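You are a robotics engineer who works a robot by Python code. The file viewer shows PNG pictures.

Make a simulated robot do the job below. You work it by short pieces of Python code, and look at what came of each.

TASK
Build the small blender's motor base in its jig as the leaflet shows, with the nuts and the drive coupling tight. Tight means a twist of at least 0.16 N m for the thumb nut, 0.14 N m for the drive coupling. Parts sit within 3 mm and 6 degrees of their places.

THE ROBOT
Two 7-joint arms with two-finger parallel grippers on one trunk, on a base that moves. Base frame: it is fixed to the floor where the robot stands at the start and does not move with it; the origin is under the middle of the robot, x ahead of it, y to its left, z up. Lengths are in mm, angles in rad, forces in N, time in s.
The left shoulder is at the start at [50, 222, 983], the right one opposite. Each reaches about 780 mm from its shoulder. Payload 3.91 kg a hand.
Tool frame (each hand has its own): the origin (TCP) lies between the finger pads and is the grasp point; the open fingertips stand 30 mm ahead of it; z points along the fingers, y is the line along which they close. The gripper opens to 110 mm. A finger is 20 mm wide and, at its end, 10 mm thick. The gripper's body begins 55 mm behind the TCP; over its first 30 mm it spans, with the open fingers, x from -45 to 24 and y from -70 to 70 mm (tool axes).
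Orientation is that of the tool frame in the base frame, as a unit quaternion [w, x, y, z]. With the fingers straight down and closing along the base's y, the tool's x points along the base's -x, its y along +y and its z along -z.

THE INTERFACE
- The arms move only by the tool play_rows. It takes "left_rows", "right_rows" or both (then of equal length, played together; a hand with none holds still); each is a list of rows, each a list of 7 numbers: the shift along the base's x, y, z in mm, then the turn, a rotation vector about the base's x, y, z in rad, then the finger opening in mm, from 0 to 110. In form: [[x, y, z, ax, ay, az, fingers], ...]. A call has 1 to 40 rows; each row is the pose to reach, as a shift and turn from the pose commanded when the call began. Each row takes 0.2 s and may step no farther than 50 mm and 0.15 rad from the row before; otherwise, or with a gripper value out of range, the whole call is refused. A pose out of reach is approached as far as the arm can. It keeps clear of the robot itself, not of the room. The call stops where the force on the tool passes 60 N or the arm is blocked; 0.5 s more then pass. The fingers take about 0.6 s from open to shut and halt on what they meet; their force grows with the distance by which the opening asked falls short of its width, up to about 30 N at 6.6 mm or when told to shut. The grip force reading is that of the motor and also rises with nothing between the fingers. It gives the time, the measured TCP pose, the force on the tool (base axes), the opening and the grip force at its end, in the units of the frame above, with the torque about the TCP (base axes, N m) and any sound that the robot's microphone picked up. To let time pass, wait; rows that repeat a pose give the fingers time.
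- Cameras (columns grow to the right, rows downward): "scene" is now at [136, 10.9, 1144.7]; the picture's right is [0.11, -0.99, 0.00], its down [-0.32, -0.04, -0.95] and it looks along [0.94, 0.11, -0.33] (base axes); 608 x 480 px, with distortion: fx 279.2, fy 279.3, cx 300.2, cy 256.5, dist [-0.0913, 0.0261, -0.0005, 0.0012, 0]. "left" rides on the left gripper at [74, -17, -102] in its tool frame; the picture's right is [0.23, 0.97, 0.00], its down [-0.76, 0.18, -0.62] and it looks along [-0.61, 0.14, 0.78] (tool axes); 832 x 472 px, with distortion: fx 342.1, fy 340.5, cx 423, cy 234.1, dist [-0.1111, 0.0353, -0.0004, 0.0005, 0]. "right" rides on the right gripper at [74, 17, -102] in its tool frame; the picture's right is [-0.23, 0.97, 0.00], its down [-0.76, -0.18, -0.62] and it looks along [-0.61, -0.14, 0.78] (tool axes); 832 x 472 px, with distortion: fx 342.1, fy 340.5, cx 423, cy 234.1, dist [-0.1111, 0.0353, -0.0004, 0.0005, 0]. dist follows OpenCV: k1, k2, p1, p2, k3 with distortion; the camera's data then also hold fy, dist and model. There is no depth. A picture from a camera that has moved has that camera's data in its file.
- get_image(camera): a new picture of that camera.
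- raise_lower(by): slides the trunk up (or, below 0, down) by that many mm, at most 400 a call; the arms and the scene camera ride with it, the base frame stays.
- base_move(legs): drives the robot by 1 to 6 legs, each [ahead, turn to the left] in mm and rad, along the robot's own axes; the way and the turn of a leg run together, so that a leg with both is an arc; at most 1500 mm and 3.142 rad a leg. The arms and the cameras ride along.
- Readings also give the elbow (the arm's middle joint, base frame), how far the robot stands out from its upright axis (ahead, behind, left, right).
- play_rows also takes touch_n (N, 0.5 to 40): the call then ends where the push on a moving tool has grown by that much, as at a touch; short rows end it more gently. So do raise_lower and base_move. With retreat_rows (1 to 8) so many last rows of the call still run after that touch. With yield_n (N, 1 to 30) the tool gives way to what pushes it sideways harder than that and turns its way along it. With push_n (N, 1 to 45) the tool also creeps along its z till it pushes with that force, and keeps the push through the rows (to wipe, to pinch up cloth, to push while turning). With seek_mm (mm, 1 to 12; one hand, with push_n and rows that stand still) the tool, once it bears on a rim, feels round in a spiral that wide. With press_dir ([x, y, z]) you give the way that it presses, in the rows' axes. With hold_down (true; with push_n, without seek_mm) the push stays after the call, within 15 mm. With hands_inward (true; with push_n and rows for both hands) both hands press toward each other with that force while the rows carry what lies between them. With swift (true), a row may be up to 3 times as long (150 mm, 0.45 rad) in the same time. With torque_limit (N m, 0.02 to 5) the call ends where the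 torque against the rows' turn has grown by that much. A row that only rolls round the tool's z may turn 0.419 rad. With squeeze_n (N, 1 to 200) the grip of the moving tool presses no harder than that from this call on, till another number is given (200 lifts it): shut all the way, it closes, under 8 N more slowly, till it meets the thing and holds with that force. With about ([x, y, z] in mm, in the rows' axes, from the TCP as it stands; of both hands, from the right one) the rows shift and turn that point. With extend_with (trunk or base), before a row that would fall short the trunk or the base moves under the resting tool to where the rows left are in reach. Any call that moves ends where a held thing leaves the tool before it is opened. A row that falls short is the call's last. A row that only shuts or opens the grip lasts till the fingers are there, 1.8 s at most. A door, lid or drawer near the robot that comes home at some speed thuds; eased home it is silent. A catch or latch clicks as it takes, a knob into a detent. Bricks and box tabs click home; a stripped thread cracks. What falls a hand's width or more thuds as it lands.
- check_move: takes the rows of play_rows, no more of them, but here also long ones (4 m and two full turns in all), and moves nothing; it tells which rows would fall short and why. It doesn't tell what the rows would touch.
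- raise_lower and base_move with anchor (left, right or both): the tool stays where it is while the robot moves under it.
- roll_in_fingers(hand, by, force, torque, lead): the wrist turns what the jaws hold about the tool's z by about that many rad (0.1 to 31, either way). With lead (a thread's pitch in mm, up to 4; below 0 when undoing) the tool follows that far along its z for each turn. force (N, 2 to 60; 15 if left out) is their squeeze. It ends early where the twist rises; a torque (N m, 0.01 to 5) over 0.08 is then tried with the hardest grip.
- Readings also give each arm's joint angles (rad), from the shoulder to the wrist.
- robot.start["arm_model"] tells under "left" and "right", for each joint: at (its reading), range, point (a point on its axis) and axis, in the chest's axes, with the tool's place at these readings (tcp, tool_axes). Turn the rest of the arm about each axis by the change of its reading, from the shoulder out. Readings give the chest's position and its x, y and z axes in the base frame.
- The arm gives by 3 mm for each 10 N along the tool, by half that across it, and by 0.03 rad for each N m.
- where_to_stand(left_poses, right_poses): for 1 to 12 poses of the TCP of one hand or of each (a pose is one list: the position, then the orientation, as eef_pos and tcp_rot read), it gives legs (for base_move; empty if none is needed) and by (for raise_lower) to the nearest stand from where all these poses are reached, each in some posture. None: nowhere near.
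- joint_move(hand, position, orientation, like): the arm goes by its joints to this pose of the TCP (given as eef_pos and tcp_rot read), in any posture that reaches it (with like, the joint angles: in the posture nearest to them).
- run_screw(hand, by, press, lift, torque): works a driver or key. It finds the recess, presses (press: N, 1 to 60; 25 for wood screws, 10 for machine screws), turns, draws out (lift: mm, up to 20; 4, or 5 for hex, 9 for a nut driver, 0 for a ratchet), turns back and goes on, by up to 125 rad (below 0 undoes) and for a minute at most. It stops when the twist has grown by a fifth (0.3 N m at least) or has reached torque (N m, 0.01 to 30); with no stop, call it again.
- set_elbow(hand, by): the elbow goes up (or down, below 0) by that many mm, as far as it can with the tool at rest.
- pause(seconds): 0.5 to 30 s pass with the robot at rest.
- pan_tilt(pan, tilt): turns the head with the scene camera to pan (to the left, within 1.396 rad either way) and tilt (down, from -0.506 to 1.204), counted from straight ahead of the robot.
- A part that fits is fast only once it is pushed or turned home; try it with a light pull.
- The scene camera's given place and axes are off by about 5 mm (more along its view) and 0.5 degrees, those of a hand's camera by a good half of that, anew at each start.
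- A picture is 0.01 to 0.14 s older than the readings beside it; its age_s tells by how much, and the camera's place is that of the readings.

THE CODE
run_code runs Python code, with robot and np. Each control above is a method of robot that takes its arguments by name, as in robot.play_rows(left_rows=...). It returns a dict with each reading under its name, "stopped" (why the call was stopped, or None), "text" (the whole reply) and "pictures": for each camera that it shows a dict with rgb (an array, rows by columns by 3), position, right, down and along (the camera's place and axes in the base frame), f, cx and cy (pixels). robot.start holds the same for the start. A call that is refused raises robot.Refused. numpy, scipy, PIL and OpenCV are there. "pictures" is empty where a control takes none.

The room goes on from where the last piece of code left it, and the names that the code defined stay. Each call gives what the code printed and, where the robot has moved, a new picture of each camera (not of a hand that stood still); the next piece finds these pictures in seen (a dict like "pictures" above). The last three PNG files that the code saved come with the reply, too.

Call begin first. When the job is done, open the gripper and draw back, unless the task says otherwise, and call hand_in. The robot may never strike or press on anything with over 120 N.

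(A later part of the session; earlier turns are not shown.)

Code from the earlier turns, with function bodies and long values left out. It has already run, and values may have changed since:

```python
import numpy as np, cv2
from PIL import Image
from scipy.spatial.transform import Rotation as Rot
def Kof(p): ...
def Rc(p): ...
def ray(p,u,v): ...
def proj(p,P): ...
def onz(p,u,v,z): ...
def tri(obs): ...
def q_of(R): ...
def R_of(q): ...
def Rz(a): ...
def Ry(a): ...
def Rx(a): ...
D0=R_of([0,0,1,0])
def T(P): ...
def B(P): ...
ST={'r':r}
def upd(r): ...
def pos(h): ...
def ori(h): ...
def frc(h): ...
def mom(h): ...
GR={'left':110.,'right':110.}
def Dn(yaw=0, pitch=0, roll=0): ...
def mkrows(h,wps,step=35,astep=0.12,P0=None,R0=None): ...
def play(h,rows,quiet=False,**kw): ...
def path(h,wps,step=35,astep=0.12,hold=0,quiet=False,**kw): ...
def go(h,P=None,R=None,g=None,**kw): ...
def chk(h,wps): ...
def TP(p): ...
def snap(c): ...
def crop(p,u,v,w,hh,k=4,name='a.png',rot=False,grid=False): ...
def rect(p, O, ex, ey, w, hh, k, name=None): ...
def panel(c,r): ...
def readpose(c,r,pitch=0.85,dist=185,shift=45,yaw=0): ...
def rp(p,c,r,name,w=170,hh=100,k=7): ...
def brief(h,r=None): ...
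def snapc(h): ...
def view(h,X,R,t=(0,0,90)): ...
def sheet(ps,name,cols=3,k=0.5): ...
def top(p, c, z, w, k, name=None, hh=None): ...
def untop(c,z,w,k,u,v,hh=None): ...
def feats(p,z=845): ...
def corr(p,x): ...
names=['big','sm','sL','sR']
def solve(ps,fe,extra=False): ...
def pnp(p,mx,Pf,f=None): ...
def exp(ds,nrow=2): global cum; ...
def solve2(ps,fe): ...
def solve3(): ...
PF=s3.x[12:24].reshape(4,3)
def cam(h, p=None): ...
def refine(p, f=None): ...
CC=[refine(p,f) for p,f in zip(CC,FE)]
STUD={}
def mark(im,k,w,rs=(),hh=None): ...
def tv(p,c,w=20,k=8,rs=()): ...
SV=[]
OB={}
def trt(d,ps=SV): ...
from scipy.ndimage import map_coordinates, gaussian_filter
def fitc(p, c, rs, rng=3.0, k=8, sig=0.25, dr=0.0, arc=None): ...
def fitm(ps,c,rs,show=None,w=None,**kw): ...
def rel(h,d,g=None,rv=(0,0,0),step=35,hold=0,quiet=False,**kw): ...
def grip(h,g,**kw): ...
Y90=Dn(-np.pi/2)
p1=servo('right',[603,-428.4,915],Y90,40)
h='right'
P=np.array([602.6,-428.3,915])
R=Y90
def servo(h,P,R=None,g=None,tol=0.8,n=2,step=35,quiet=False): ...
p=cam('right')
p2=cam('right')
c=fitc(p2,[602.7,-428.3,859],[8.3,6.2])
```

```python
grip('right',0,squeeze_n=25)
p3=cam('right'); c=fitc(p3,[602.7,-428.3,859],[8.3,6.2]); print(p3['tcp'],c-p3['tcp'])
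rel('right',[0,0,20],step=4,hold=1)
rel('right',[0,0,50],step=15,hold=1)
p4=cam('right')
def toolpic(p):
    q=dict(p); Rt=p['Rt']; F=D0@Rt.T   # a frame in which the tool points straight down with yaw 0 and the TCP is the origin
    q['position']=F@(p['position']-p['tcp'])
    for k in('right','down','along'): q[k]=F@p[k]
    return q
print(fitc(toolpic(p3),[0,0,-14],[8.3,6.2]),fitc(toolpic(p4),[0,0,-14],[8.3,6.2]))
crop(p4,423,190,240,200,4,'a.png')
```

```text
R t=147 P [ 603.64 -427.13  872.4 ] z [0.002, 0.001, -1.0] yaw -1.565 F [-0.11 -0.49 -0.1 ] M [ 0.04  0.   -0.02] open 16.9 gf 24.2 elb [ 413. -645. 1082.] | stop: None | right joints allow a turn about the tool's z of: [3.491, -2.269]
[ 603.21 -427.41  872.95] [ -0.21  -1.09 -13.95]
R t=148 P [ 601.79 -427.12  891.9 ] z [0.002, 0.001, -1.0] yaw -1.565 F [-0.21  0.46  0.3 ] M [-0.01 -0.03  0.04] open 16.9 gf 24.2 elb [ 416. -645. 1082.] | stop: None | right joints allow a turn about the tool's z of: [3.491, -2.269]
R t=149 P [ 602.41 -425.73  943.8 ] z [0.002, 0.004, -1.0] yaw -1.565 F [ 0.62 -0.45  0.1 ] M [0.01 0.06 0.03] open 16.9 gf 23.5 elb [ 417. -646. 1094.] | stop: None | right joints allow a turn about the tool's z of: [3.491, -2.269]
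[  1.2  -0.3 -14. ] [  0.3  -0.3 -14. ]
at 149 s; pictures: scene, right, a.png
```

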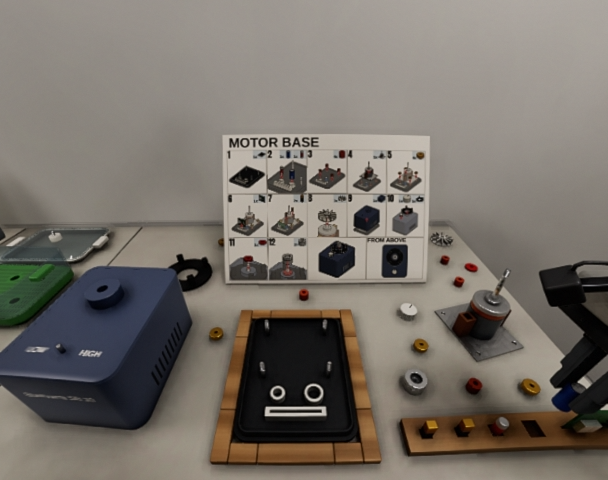

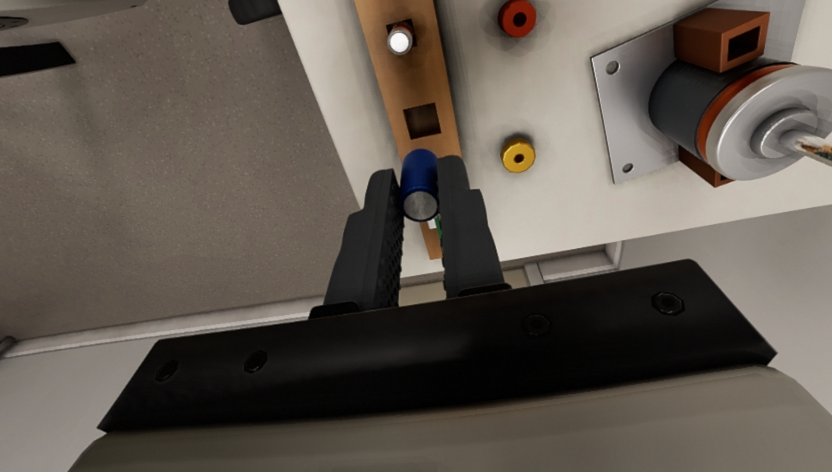

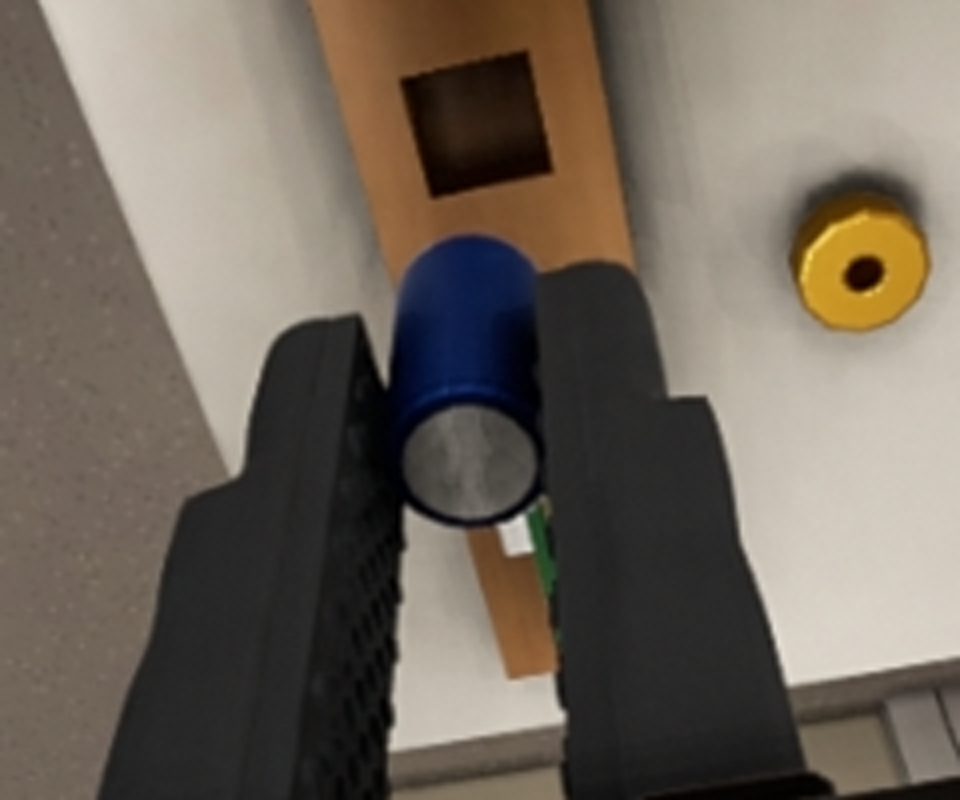

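```python
go('right',[640,-200,950],Y90)
tgt=PF[0][:2]-(Rz(-np.pi/2)@[0.7,-0.1,0])[:2]
p5=servo('right',[*tgt,906],Y90)
f=feats(p5); print({n:(onz(p5,*f[n],PF[names.index(n),2])-PF[names.index(n)]).round(2).tolist() for n in f})
def ov(p,circs,name='a.png',u=423,v=190,w=240,hh=200,k=4):
    u0=int(max(0,u-w//2));v0=int(max(0,v-hh//2)); im=cv2.resize(p['rgb'][v0:v0+hh,u0:u0+w],None,fx=k,fy=k,interpolation=cv2.INTER_CUBIC)
    th=np.linspace(0,2*np.pi,40,endpoint=False)
    for i,cr in enumerate(circs):
        pts=np.array(cr[0])+cr[1]*np.c_[np.cos(th),np.sin(th),0*th] if np.isscalar(cr[1]) else np.array(cr,float)
        uv=(proj(p,pts)-[u0,v0]+.5)*k-.5
        cv2.polylines(im,[(uv*16).astype(np.int32)],True,[(0,255,0),(255,255,0),(255,0,255),(0,255,255)][i%4],1,cv2.LINE_AA,4)
    if name: Image.fromarray(im).save(name)
    return im
ov(p5,[(PF[0],9),(PF[1],6),(p5['tcp']+[0,-.7,-14],8.5),(p5['tcp']+[0,-.7,-48],8.5)],v=150);
```

```text
R t=151 P [ 640.27 -201.89  949.1 ] z [-0.003, -0.002, -1.0] yaw -1.577 F [-0.67 -0.26  0.5 ] M [0.02 0.02 0.  ] open 16.9 gf 24.0 elb [ 610. -484. 1205.] | stop: None | right joints allow a turn about the tool's z of: [3.665, -2.967]
right at [ 655.41 -151.57  906.48] err [ 0.48 -0.    0.48] rot [-0. -6.  2.] it 1 stop None
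{'sL': [-0.87, -17.75, 0.0], 'sR': [-1.03, 22.65, 0.0]}
at 153 s; pictures: scene, right, a.png
```

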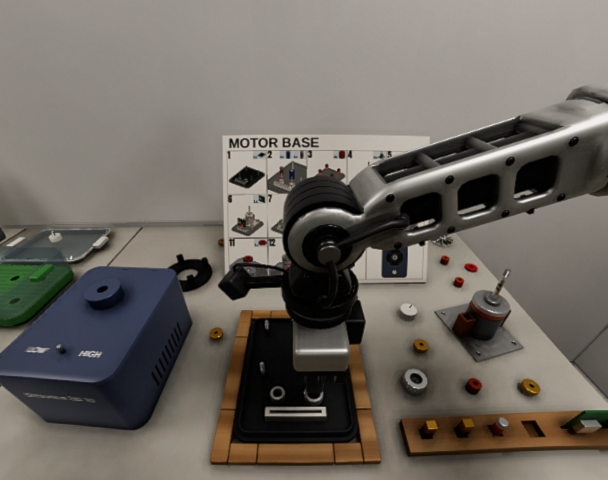

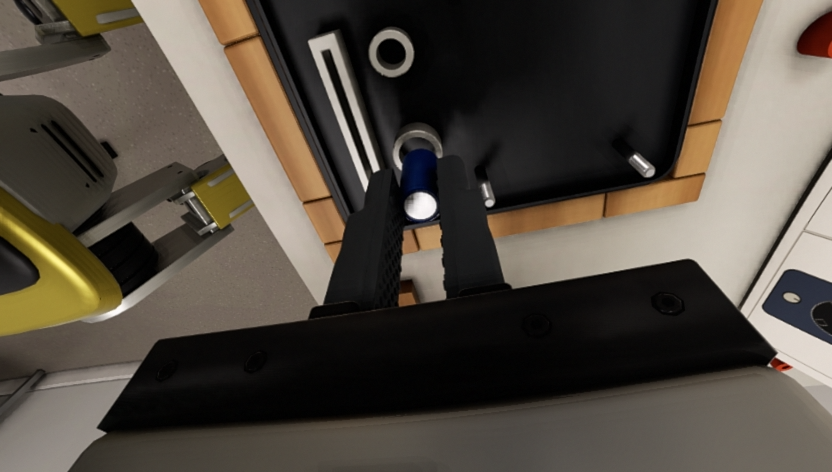

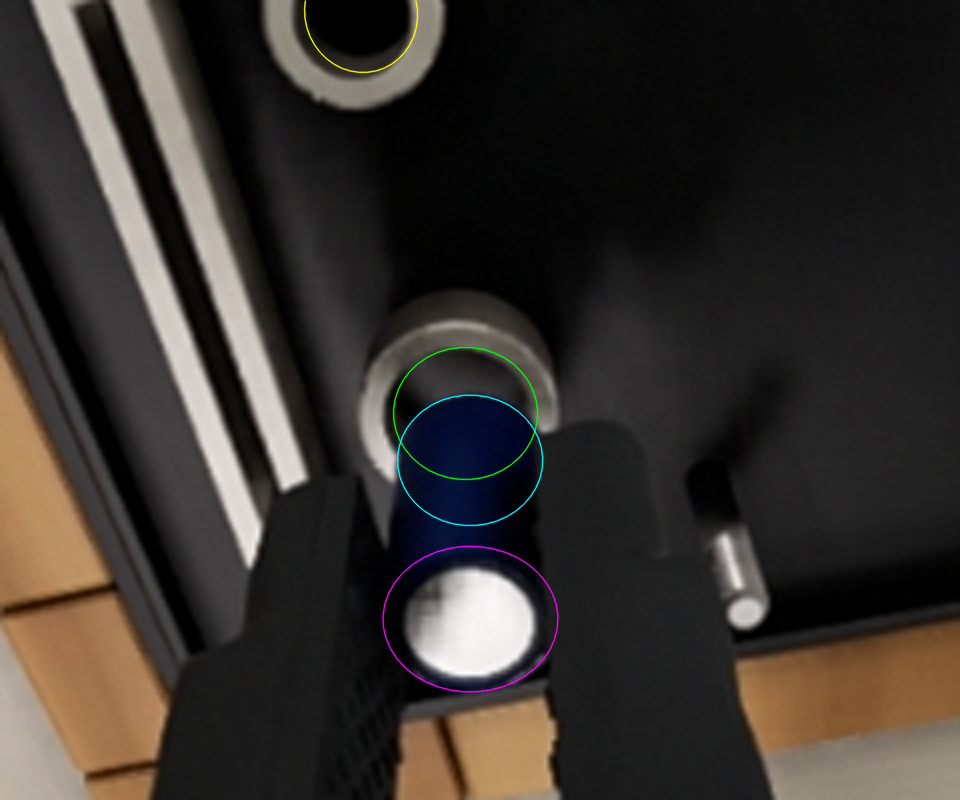

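```python
def jigoff(p):
    c1=fitc(p,PF[1],[6,9.5],rng=2.4)-PF[1]; return c1
print(jigoff(p5),fitc(p5,PF[0],[9.2,12.5],rng=2)-PF[0])
rel('right',[-1.2,-0.2,-8],step=4,hold=1)
p6=cam('right'); o=jigoff(p6); print(p6['tcp']-o, 'wanted',tgt)
rel('right',[0,0,-20],step=1.5,touch_n=4)
p7=cam('right'); print(p7['tcp']-jigoff(p7))
```

```text
[-1.  -0.1  0. ] [-0.9  0.   0. ]
R t=154 P [ 655.3  -152.58  898.6 ] z [0.007, -0.002, -1.0] yaw -1.570 F [ 0.52 -0.42  0.7 ] M [ 0.05  0.03 -0.03] open 16.9 gf 24.2 elb [ 643. -422. 1181.] | stop: None | right joints allow a turn about the tool's z of: [3.84, -2.967]
[ 655.1  -151.43  898.91] wanted [ 654.94 -151.57]
R t=156 P [ 654.11 -151.91  890.9 ] z [0.006, 0.002, -1.0] yaw -1.570 F [-0.31  0.89 -0.9 ] M [ 0.07  0.   -0.03] open 16.9 gf 24.0 elb [ 644. -426. 1177.] | stop: stopped in row 9 (right hand): the force on the tool changed by as much as was asked; the commanded pose now lies on the row's line, as far along as the tool got | right joints allow a turn about the tool's z of: [3.84, -2.967] ; stopped in row 9 (right hand): the force on the tool changed by as much as was asked; the commanded pose now lies on the row's line, as far along as the tool got
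[ 654.85 -151.07  890.78]
at 156 s; pictures: scene, right
```

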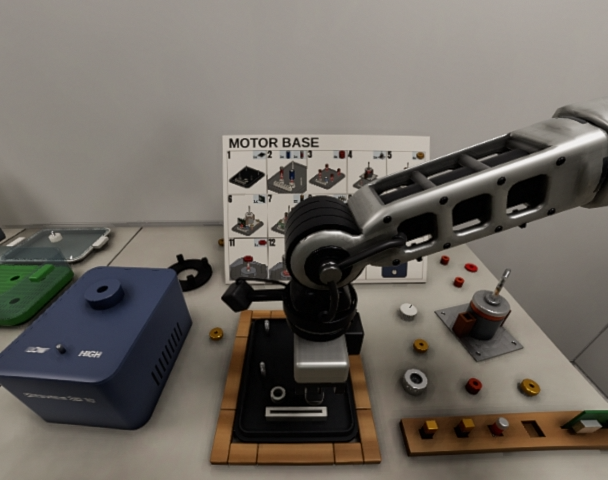

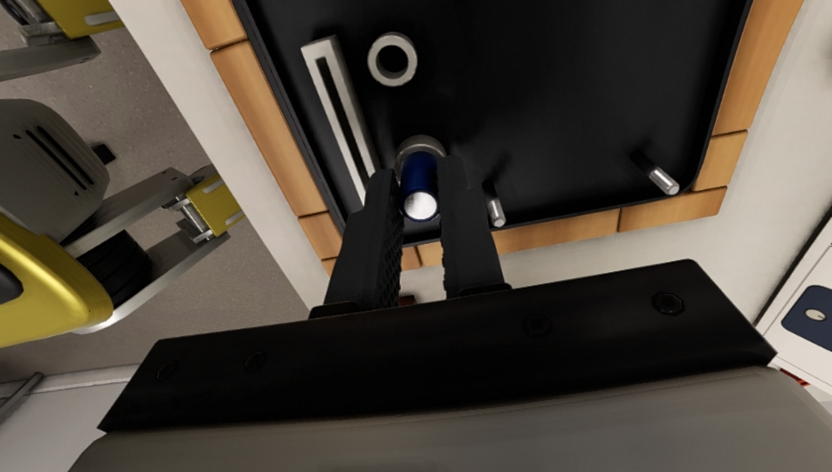

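```python
a=ov(p7,[(PF[0],9.2)],None,w=120,hh=130,v=180,k=5)
r=play('right',[[0,0,0,0,0,0,0]]*3,push_n=12,seek_mm=3)
p8=cam('right'); print(p8['tcp']-jigoff(p8), fitc(toolpic(p8),[0,0,-14],[8.3,6.2]))
sheet([a,ov(p8,[(PF[0],9.2)],None,w=120,hh=130,v=180,k=5)],'a.png',2,1)
```

```text
R t=159 P [ 655.19 -151.23  882.  ] z [-0.003, -0.005, -1.0] yaw -1.570 F [-0.3   0.48  0.2 ] M [-0.03 -0.02 -0.03] open 16.9 gf 24.7 elb [ 649. -420. 1174.] | stop: stopped in row 3 (right hand): it sank and bears again, or is held from two sides; the commanded pose is now the measured one | right joints allow a turn about the tool's z of: [3.665, -2.967] ; the right tool went since the first touch: [0.3, 0.4, -5.3] ; heard: snap ; stopped in row 3 (right hand): it sank and bears again, or is held from two sides; the commanded pose is now the measured one
[ 655.28 -150.75  883.02] [  0.9  -0.3 -14. ]
at 159 s; pictures: scene, right, a.png
```

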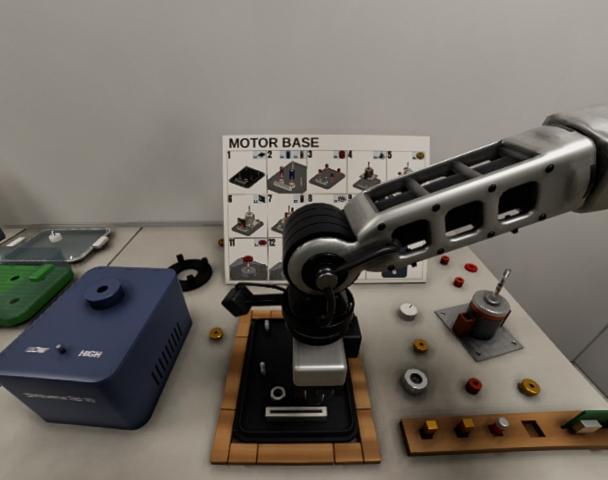

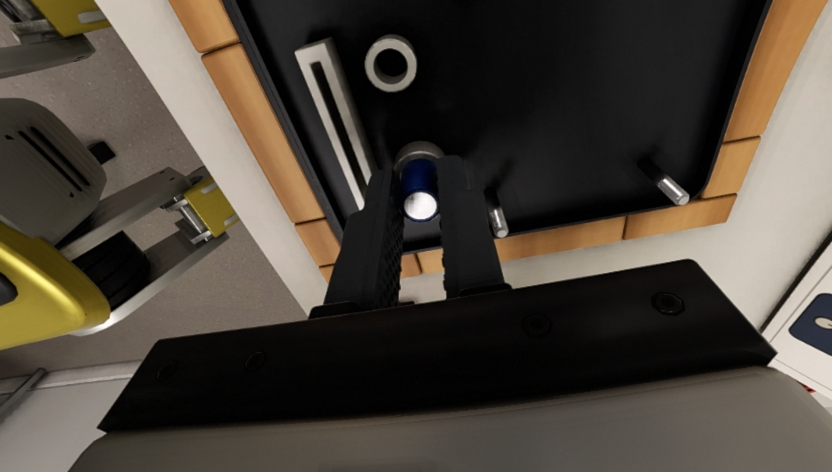

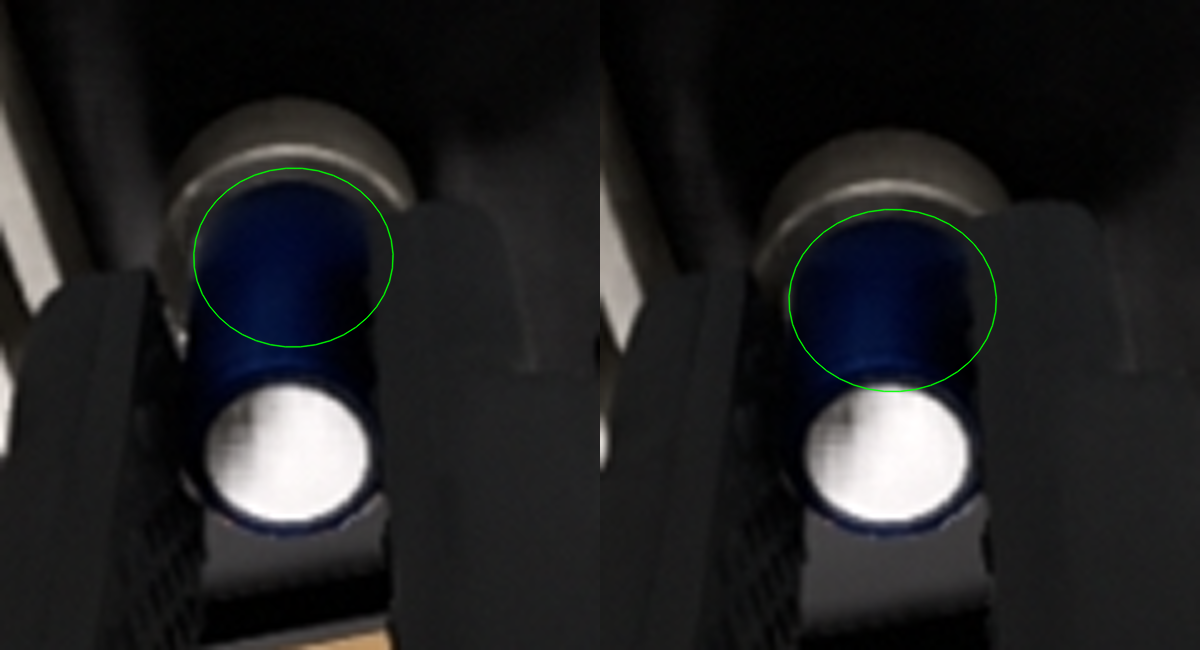

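```python
def brief(h,r=None):
    r=r or ST['r']; R=ori(h)
    extra=[l for l in r['text'].split('\n') if not any(l.startswith(k) for k in('clock','left_','right_','trunk travel','robot x','stands out','chest','head pan','stopped in'))]
    extra=[l.replace("joints allow a turn about the tool's z of",'roll') for l in extra]
    print(h[0].upper(),'t=%.0f'%r['clock'],'P',pos(h).round(1),'z',np.round(R[:,2],3).tolist(),'yaw %.3f'%np.arctan2(-R[0,1],R[1,1]),'F',frc(h).round(1),'M',mom(h),'open',r[h+'_opening'],'gf',r[h+'_finger_force'],'elb',T(r[h+'_elbow']).round(),'| stop:',(r['stopped'] or '').split('; the commanded')[0],'|',' ; '.join(extra))
rel('right',[0,0,1.5],step=0.5,hold=3)
rel('right',[0,0,-1.5],step=0.5,hold=1)
grip('right',28)
rel('right',[0,0,60],step=12,hold=1)
p=cam('right'); print(fitc(p,[*PF[0][:2],868.5],[8.3,6.2])-jigoff(p))
```

```text
R t=161 P [ 655.3 -151.2  882.3] z [-0.003, -0.005, -1.0] yaw -1.570 F [-0.2  0.2 -2.3] M [0.02 0.01 0.02] open 16.9 gf 24.3 elb [ 649. -420. 1174.] | stop:  | right roll: [3.665, -2.967]
R t=162 P [ 655.2 -151.3  882.1] z [-0.003, -0.005, -1.0] yaw -1.570 F [ 1.1 -0.2 -0.6] M [0.   0.02 0.01] open 16.9 gf 24.5 elb [ 649. -420. 1174.] | stop:  | right roll: [3.665, -2.967]
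R t=162 P [ 655.3 -151.2  882.1] z [-0.003, -0.005, -1.0] yaw -1.570 F [-0.2  0.6 -0.1] M [0.03 0.01 0.02] open 27.7 gf 0.1 elb [ 649. -420. 1174.] | stop:  | right roll: [3.665, -2.967]
R t=164 P [ 654.2 -151.   942.6] z [-0.003, -0.005, -1.0] yaw -1.570 F [-0.1  0.4 -0.7] M [ 0.01 -0.01  0.02] open 27.7 gf 0.1 elb [ 633. -433. 1196.] | stop:  | right roll: [3.84, -2.967]
[ 655.04 -152.27  868.5 ]
at 164 s; pictures: scene, right
```

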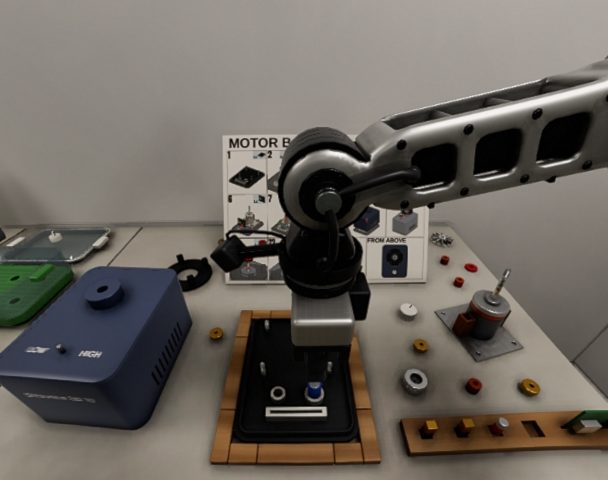

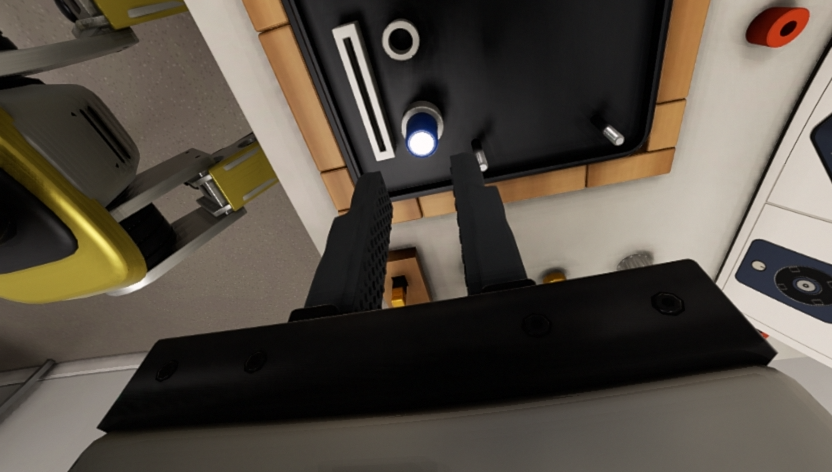

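```python
go('right',[610,-370,945],Y90,28)
p1=servo('right',[603,-378.2,905],Y90,28)
print(fitc(p1,OB['fuse']+[0,0,.7],[5.3],dr=0.9))
c,cs,e=fitm(SV[:4]+[p1,p2],OB['fuse']+[0,0,.7],[5.3],'a.png'); print(c,cs,e)
rel('right',np.array([*cs[4][:2],871.5])-p1['tcp'],26,step=5,touch_n=4)
p2=cam('right'); c=fitc(p2,[603,-378.2,856.4],[5.3]); print(p2['tcp'],c-p2['tcp'])
```

```text
R t=166 P [ 611.2 -369.6  946.2] z [0.002, 0.001, -1.0] yaw -1.567 F [ 0.1  1.  -0.2] M [-0.01 -0.01 -0.01] open 27.7 gf 0.0 elb [ 474. -627. 1130.] | stop:  | right roll: [3.491, -2.618]
right at [ 602.97 -378.45  905.29] err [-0.03 -0.25  0.29] rot [-3. -2.  3.] it 1 stop None
(array([ 601.99, -378.81,  856.41]), np.float64(-0.1499999999999999))
[ 602.61 -377.87  858.38] [[ 603.09 -377.91  856.41]
 [ 602.89 -377.81  856.41]
 [ 603.79 -377.41  856.41]
 [ 603.89 -378.51  856.41]
 [ 601.99 -378.81  856.41]
 [ 601.59 -378.51  856.41]] [[-0.6, 0.4], [0.6, 0.6], [-1.8, 0.6], [1.4, -0.5], [0.8, -0.1], [1.9, -1.4]]
R t=169 P [ 600.4 -377.3  869.6] z [0.0, 0.0, -1.0] yaw -1.573 F [ 0.4  0.1 -0.6] M [0.04 0.02 0.  ] open 25.9 gf 0.1 elb [ 471. -634. 1105.] | stop:  | right roll: [3.316, -2.618]
[ 600.69 -378.35  869.71] [  2.01  -0.65 -13.31]
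at 169 s; pictures: scene, right, a.png
```

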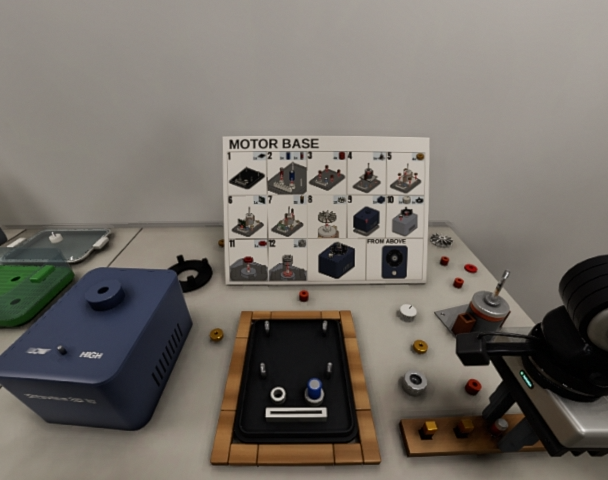

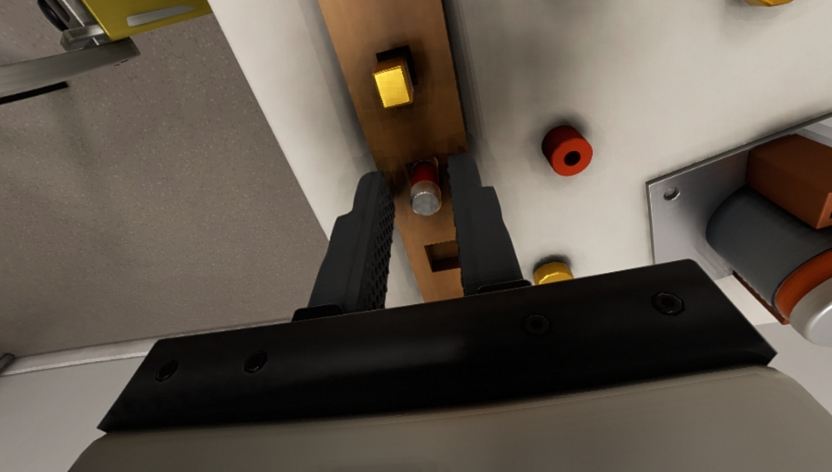

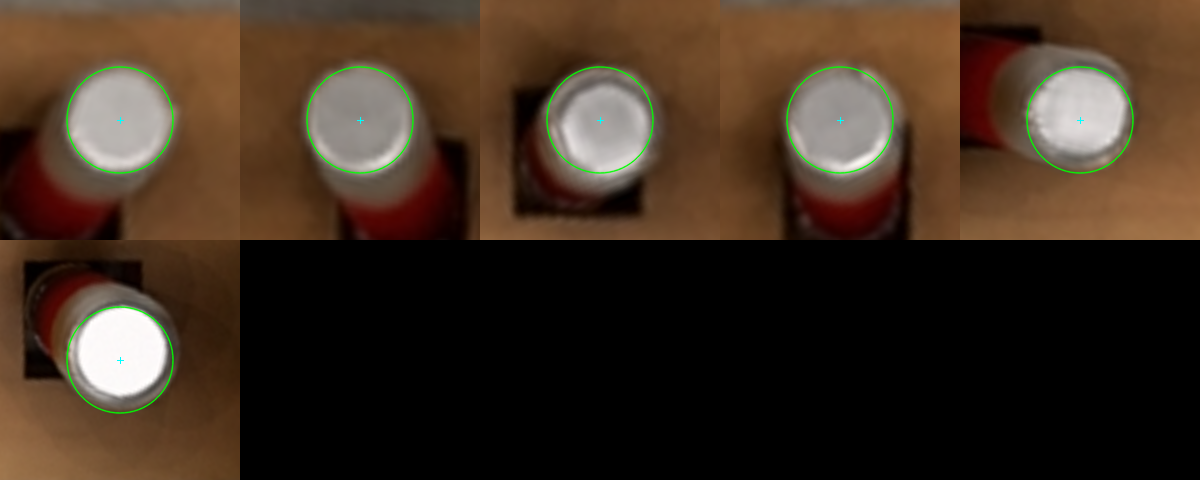

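```python
rel('right',[2.2,-0.3,1.3],hold=1,quiet=True)
p2=cam('right'); c=fitc(p2,[603,-378.2,856.8],[4.4,5.7]); print(p2['tcp'],c-p2['tcp'])
grip('right',0,squeeze_n=25)
p3=cam('right'); zt=856.8-p3['tcp'][2]
rel('right',[0,0,20],step=4,hold=1)
rel('right',[0,0,50],step=15,hold=1)
p4=cam('right'); q=toolpic(p4)
c=fitc(q,[0,0,zt],[4.4,5.7]); print(zt,fitc(toolpic(p3),[0,0,zt],[4.4,5.7]),c)
ov(q,[(c,4.4),(c,5.7),(c-[0,0,31],5.7)],w=120,hh=120,k=7);
```

```text
[ 603.01 -379.07  870.67] [  0.09   0.47 -13.87]
R t=170 P [ 602.9 -379.1  870.4] z [0.003, -0.0, -1.0] yaw -1.573 F [ 0.5 -0.   0.2] M [-0.01  0.01 -0.03] open 10.7 gf 23.3 elb [ 471. -631. 1106.] | stop:  | right roll: [3.316, -2.618]
R t=172 P [ 604.  -379.5  891.3] z [0.003, -0.0, -1.0] yaw -1.573 F [ 0.6  0.3 -0.2] M [0.02 0.01 0.03] open 10.7 gf 22.6 elb [ 470. -631. 1111.] | stop:  | right roll: [3.316, -2.443]
R t=173 P [ 602.1 -378.   941.8] z [0.003, -0.0, -1.0] yaw -1.573 F [0.6 1.1 0.2] M [-0.01 -0.02  0.01] open 10.7 gf 22.9 elb [ 464. -631. 1122.] | stop:  | right roll: [3.491, -2.443]
-13.972056285419058 [ -0.7   -1.6  -13.97] [ -0.6    0.2  -13.97]
at 173 s; pictures: scene, right, a.png
```

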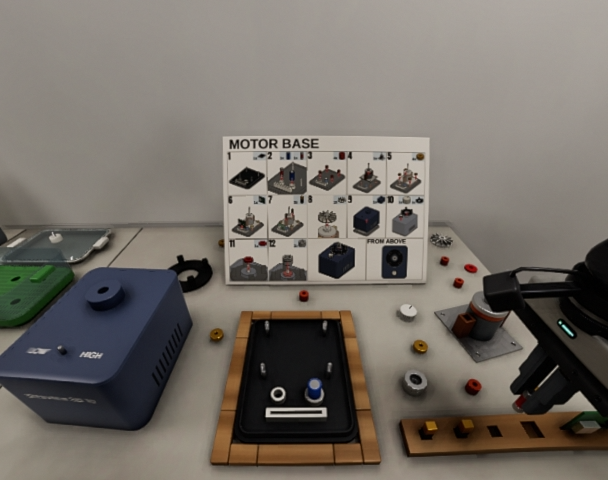

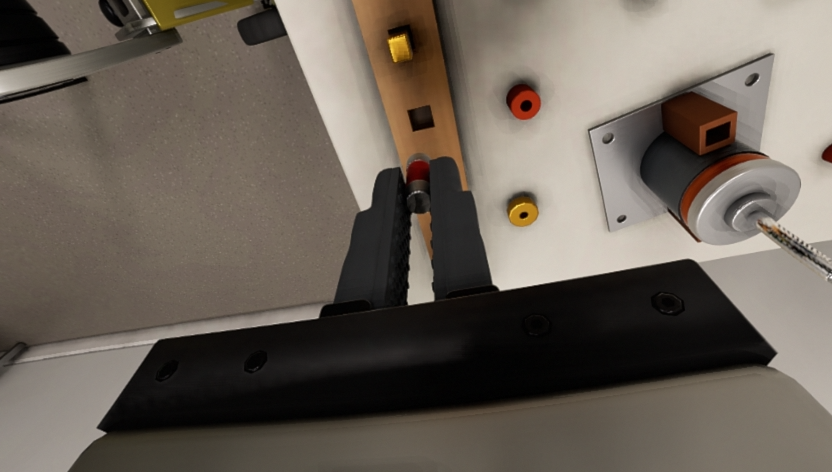

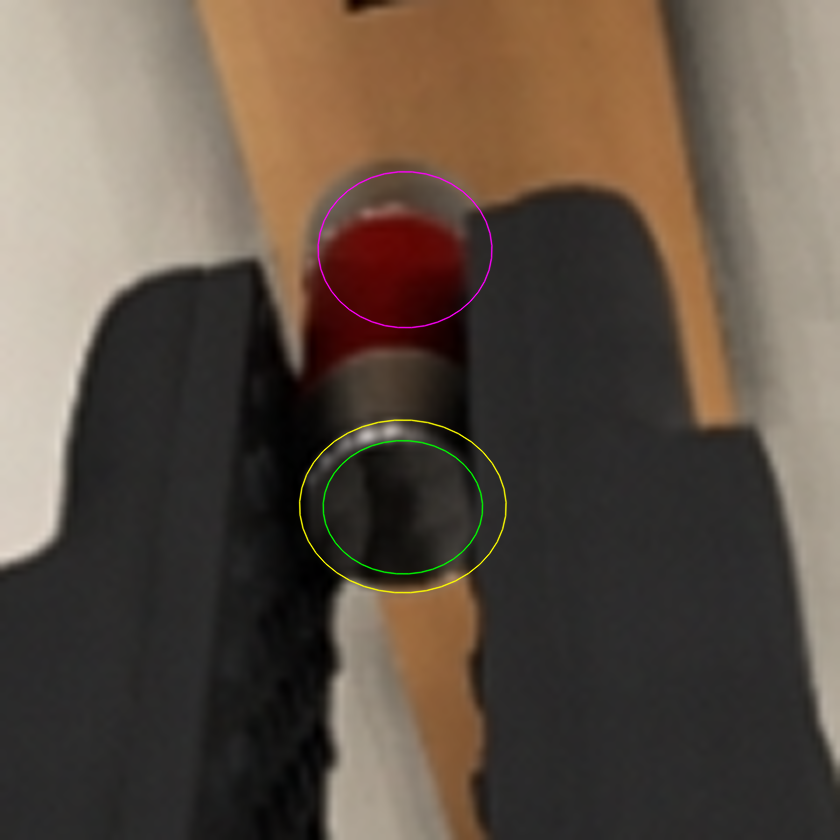

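```python
go('right',[645,-130,950],Y90)
off=Rz(-np.pi/2)@[-0.6,-0.4,0]
p5=servo('right',[*(PF[1]-off)[:2],912],Y90)
c=fitc(p5,PF[1],[6.1,9.5],rng=2.4); d=c-(p5['tcp']+off); print(c-PF[1],d)
rel('right',[d[0],d[1],-15],step=5,hold=1)
p6=cam('right'); c=fitc(p6,PF[1],[6.1,9.5],rng=2.4); d=c-(p6['tcp']+off); print(c-PF[1],d)
ov(p6,[(c,6.1),(c,9.5),(p6['tcp']+off-[0,0,46],5.7)],w=120,hh=120,v=160,k=7);
```

```text
R t=175 P [ 645.3 -129.8  949.8] z [0.003, -0.0, -1.0] yaw -1.573 F [ 0.5 -0.2 -1. ] M [ 0.02 -0.01  0.01] open 10.7 gf 23.7 elb [ 637. -409. 1205.] | stop:  | right roll: [3.84, -3.142]
right at [ 654.79 -105.16  911.47] err [-0.43 -0.37 -0.53] rot [-2. -2. -3.] it 2 stop None
[-0.9 -1.1  0. ] [ -0.47  -0.73 -66.18]
R t=178 P [ 654.6 -105.8  897.1] z [0.003, -0.0, -1.0] yaw -1.573 F [-0.3  0.1  0. ] M [-0.02 -0.02 -0.02] open 10.7 gf 22.7 elb [ 654. -380. 1178.] | stop:  | right roll: [3.665, -2.967]
[-1.1 -0.9  0. ] [ -0.61   0.21 -51.88]
at 178 s; pictures: scene, right, a.png
```

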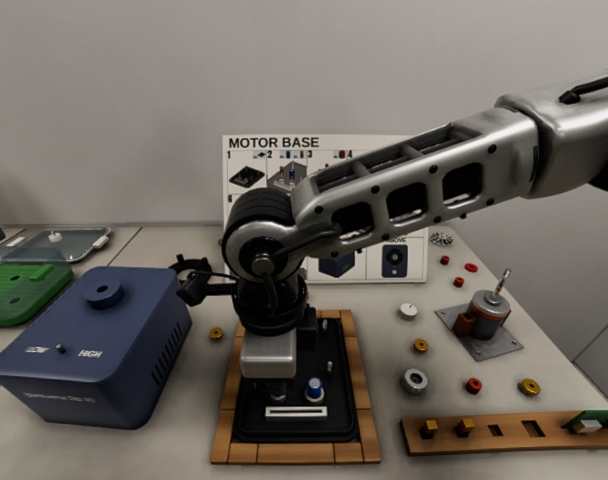

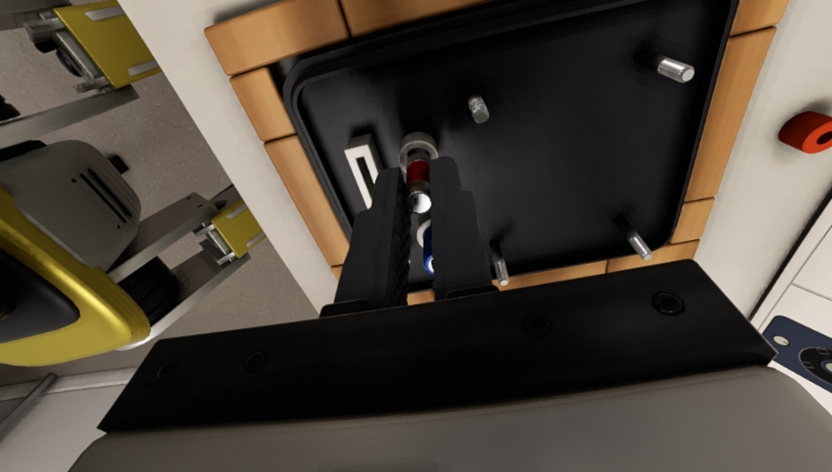

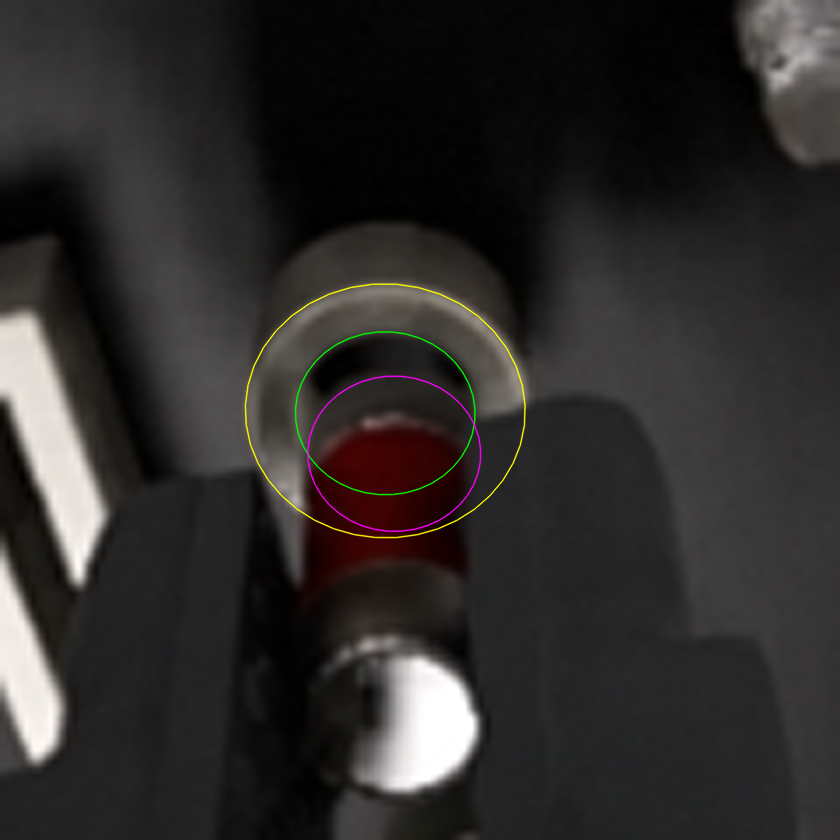

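```python
rel('right',[-0.3,0,-14],step=1.5,touch_n=3)
r=play('right',[[0,0,0,0,0,0,0]]*3,push_n=12,seek_mm=3)
p8=cam('right'); print(p8['tcp'], fitc(toolpic(p8),[0,0,zt],[4.4,5.7]))
ov(p8,[(PF[1],6.1)],w=120,hh=120,v=170,k=7);
```

```text
R t=181 P [ 653.5 -105.5  882.5] z [-0.004, -0.001, -1.0] yaw -1.573 F [ 0.5  0.7 -1.5] M [ 0.01 -0.07  0.01] open 10.7 gf 23.3 elb [ 655. -377. 1172.] | stop:  | right roll: [3.665, -3.142] ; heard: snap
R t=189 P [ 654.2 -102.6  881.8] z [0.017, -0.002, -1.0] yaw -1.575 F [ 2.8  0.2 -0.9] M [-0.04  0.07 -0.02] open 10.7 gf 23.3 elb [ 658. -376. 1171.] | stop: stopped in row 3 (right hand): it sank and bears again, or is held from two sides | right roll: [3.665, -3.142] ; the right tool went since the first touch: [-1.7, 1.0, 0.0]
[ 654.01 -103.1   881.86] [ -0.2   -0.1  -13.97]
at 189 s; pictures: scene, right, a.png
```

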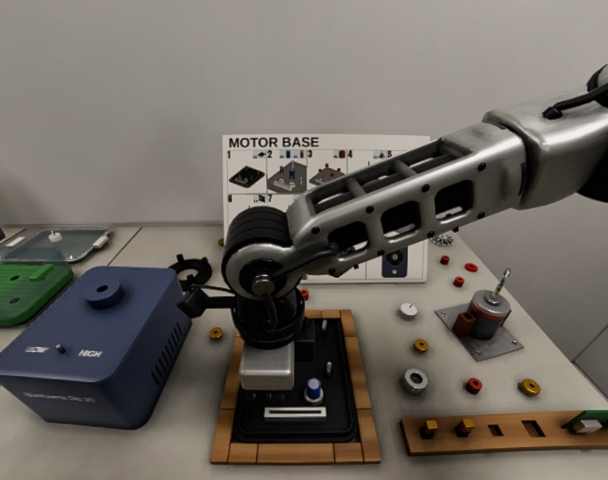

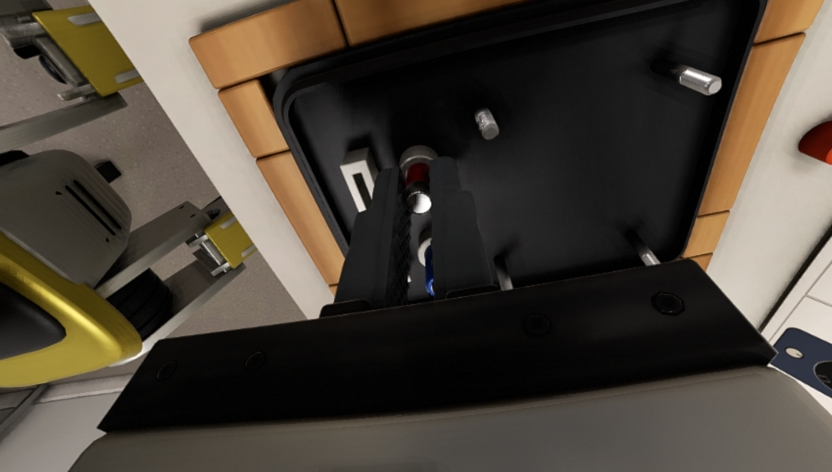

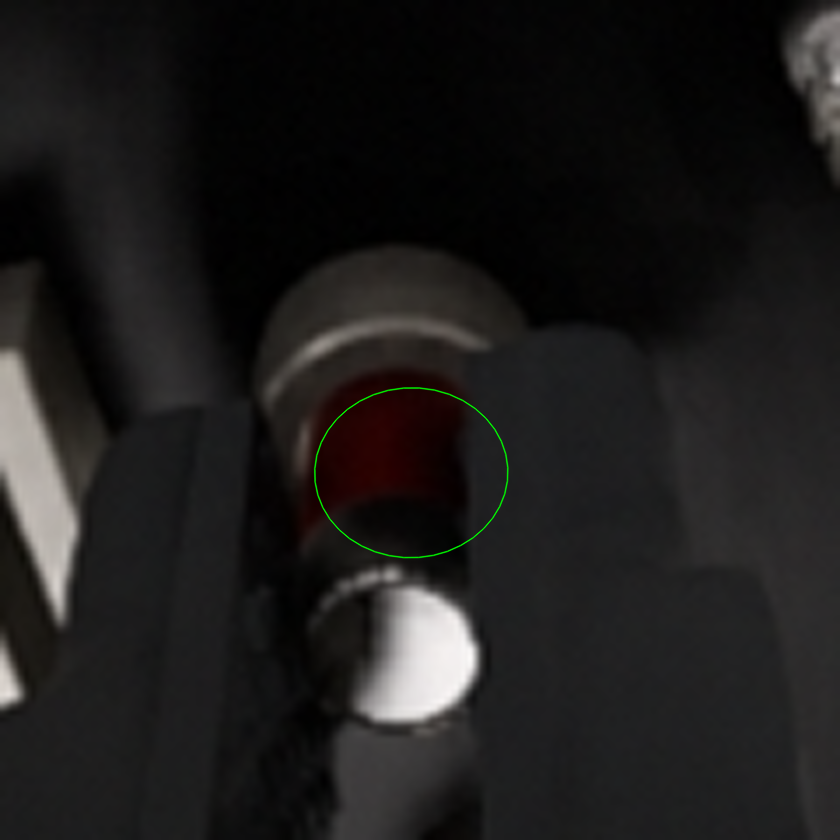

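```python
grip('right',24)
rel('right',[0,0,50],step=12,hold=1)
J=[]
for P,R in[([690,-128,945],Y90),([680,-128,945],Dn(-0.7)),([690,-128,945],Dn(0))]:
    go('right',P,R,100,hold=2,quiet=True); J.append(cam('right'))
def studs(ps,S=None,rng=2.4,r=2.2):
    S=S or STUD; out={}
    for n in S:
        out[n]=np.array([fitc(p,[*S[n][:2],867.6],[r],rng=rng)-[*S[n][:2],867.6] for p in ps])[:,:2]
    return out
print(studs(J))
for p in J:
    f=feats(p); print({n:(onz(p,*f[n],PF[names.index(n),2])-PF[names.index(n)]).round(2).tolist() for n in f})
sheet([top(p,[690,-128],835,190,3,hh=260) for p in (J[2],CC[14])],'a.png',2,1)
```

```text
R t=190 P [ 652.7 -103.6  881.5] z [0.014, -0.002, -1.0] yaw -1.575 F [ 0.2 -0.1  0.2] M [0.   0.   0.03] open 23.9 gf 0.0 elb [ 658. -376. 1171.] | stop:  | right roll: [3.665, -3.142]
R t=191 P [ 651.4 -103.6  932.1] z [0.014, -0.002, -1.0] yaw -1.575 F [ 0.3  0.1 -0.6] M [-0.01  0.04  0.03] open 23.9 gf 0.1 elb [ 645. -385. 1195.] | stop:  | right roll: [3.665, -3.142]
{'FL': array([[-2. ,  0.5],
       [-0.2, -0.4],
       [-0.1,  0.1]]), 'FR': array([[-2. ,  0.7],
       [-0.9,  0. ],
       [-0.4, -0.5]]), 'BL': array([[-1.3,  0.3],
       [-1.4,  0.8],
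       [ 0.3, -0.3]]), 'BR': array([[-2.8,  0.7],
       [-0.4, -0.3],
       [ 0.6, -0.8]])}
{'sL': [-1.59, 0.55, 0.0], 'sR': [-1.68, 0.68, 0.0], 'sm': [-9.1, -59.69, 0.0]}
{}
{'sm': [4.1, -54.05, 0.0]}
at 196 s; pictures: scene, right, a.png
```

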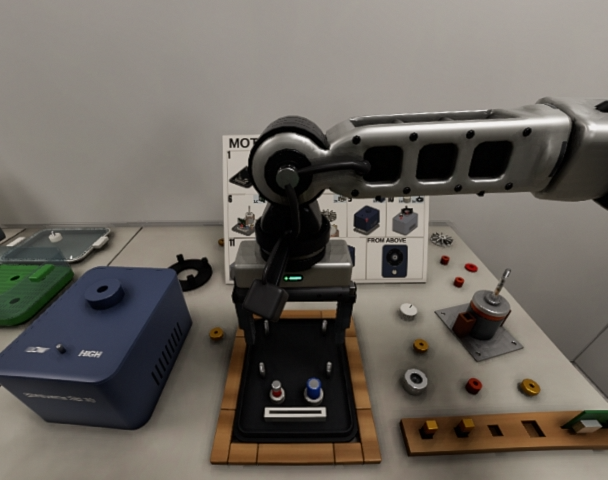

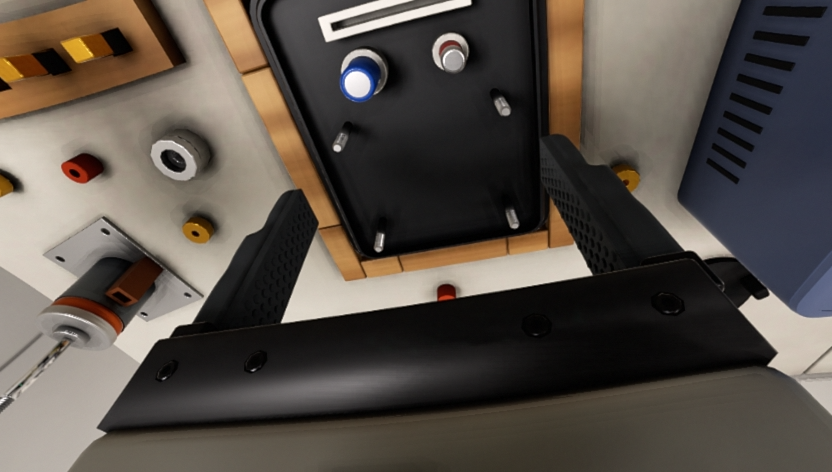

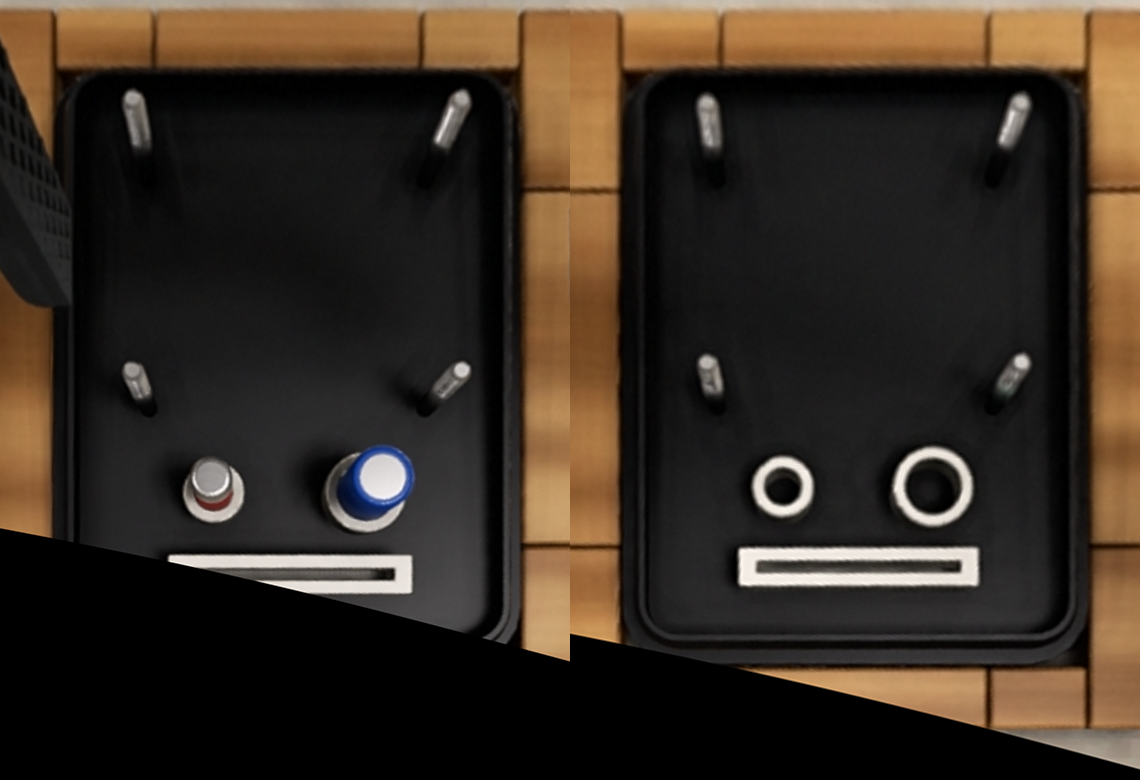

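```python
go('right',[700,-200,1060],Dn(0),110,quiet=True)
SF=[]
for P,R in[([880,-470,1040],Dn(0,0.25)),([930,-490,990],Dn(0,0.45)),([900,-540,1000],Dn(0.5,0.4))]:
    go('right',P,R,hold=2); SF.append(cam('right'))
go('right',[700,-400,1080],Dn(0),110,quiet=True)
SL=[]
for P,R in[([860,90,1060],Dn(0,0.2)),([930,110,1020],Dn(0,0.45)),([900,170,1030],Dn(-0.5,0.4))]:
    go('left',P,R,hold=2); SL.append(cam('left'))
sheet(SF+SL,'a.png',2,0.8)
```

```text
R t=200 P [ 880.6 -469.4 1040.8] z [0.247, -0.001, -0.969] yaw 0.000 F [-0.1 -0.4  0.4] M [-0.04 -0.01 -0.03] open 109.9 gf 0.0 elb [ 571. -563. 1143.] | stop:  | right roll: [5.76, -0.175]
R t=201 P [ 928.8 -488.7  988.9] z [0.437, -0.005, -0.9] yaw -0.001 F [-0.9 -0.4 -0.3] M [ 0.02 -0.01 -0.02] open 109.9 gf 0.1 elb [ 573. -569. 1116.] | stop:  | right roll: [5.76, -0.175]
R t=202 P [ 920.2 -506.3  991.6] z [0.414, 0.064, -0.908] yaw 0.159 F [-1.2 -0.   1. ] M [-0.03 -0.02 -0.01] open 109.9 gf 0.1 elb [ 566. -577. 1110.] | stop:  | right hand out of reach, approached as far as the arm can: row 2 (row 2: joint 7 at its end (1 is at the shoulder); short by 5.0 mm and 0.052 rad) ; right roll: [5.934, 0.0]
L t=206 P [ 858.8   90.1 1061.1] z [0.195, 0.003, -0.981] yaw -0.000 F [ 0.5 -0.2 -0.6] M [-0.03 -0.   -0.01] open 109.9 gf 0.0 elb [ 596.  258. 1194.] | stop:  | left roll: [0.524, -5.585]
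L t=207 P [ 931.1  111.4 1017.8] z [0.438, -0.008, -0.899] yaw -0.006 F [ 0.2 -0.6  0.1] M [-0.02  0.   -0.03] open 109.9 gf 0.0 elb [ 606.  262. 1169.] | stop:  | left roll: [0.524, -5.411]
L t=208 P [ 904.6  155.8 1028.8] z [0.372, -0.142, -0.917] yaw -0.382 F [-0.3  0.1 -0.1] M [-0.01  0.02  0.  ] open 109.9 gf 0.1 elb [ 587.  302. 1115.] | stop:  | left hand out of reach, approached as far as the arm can: row 5 (row 5: joint 7 at its end (1 is at the shoulder); short by 15.0 mm and 0.105 rad) ; left roll: [0.0, -5.934]
at 209 s; pictures: scene, right, left, a.png
```

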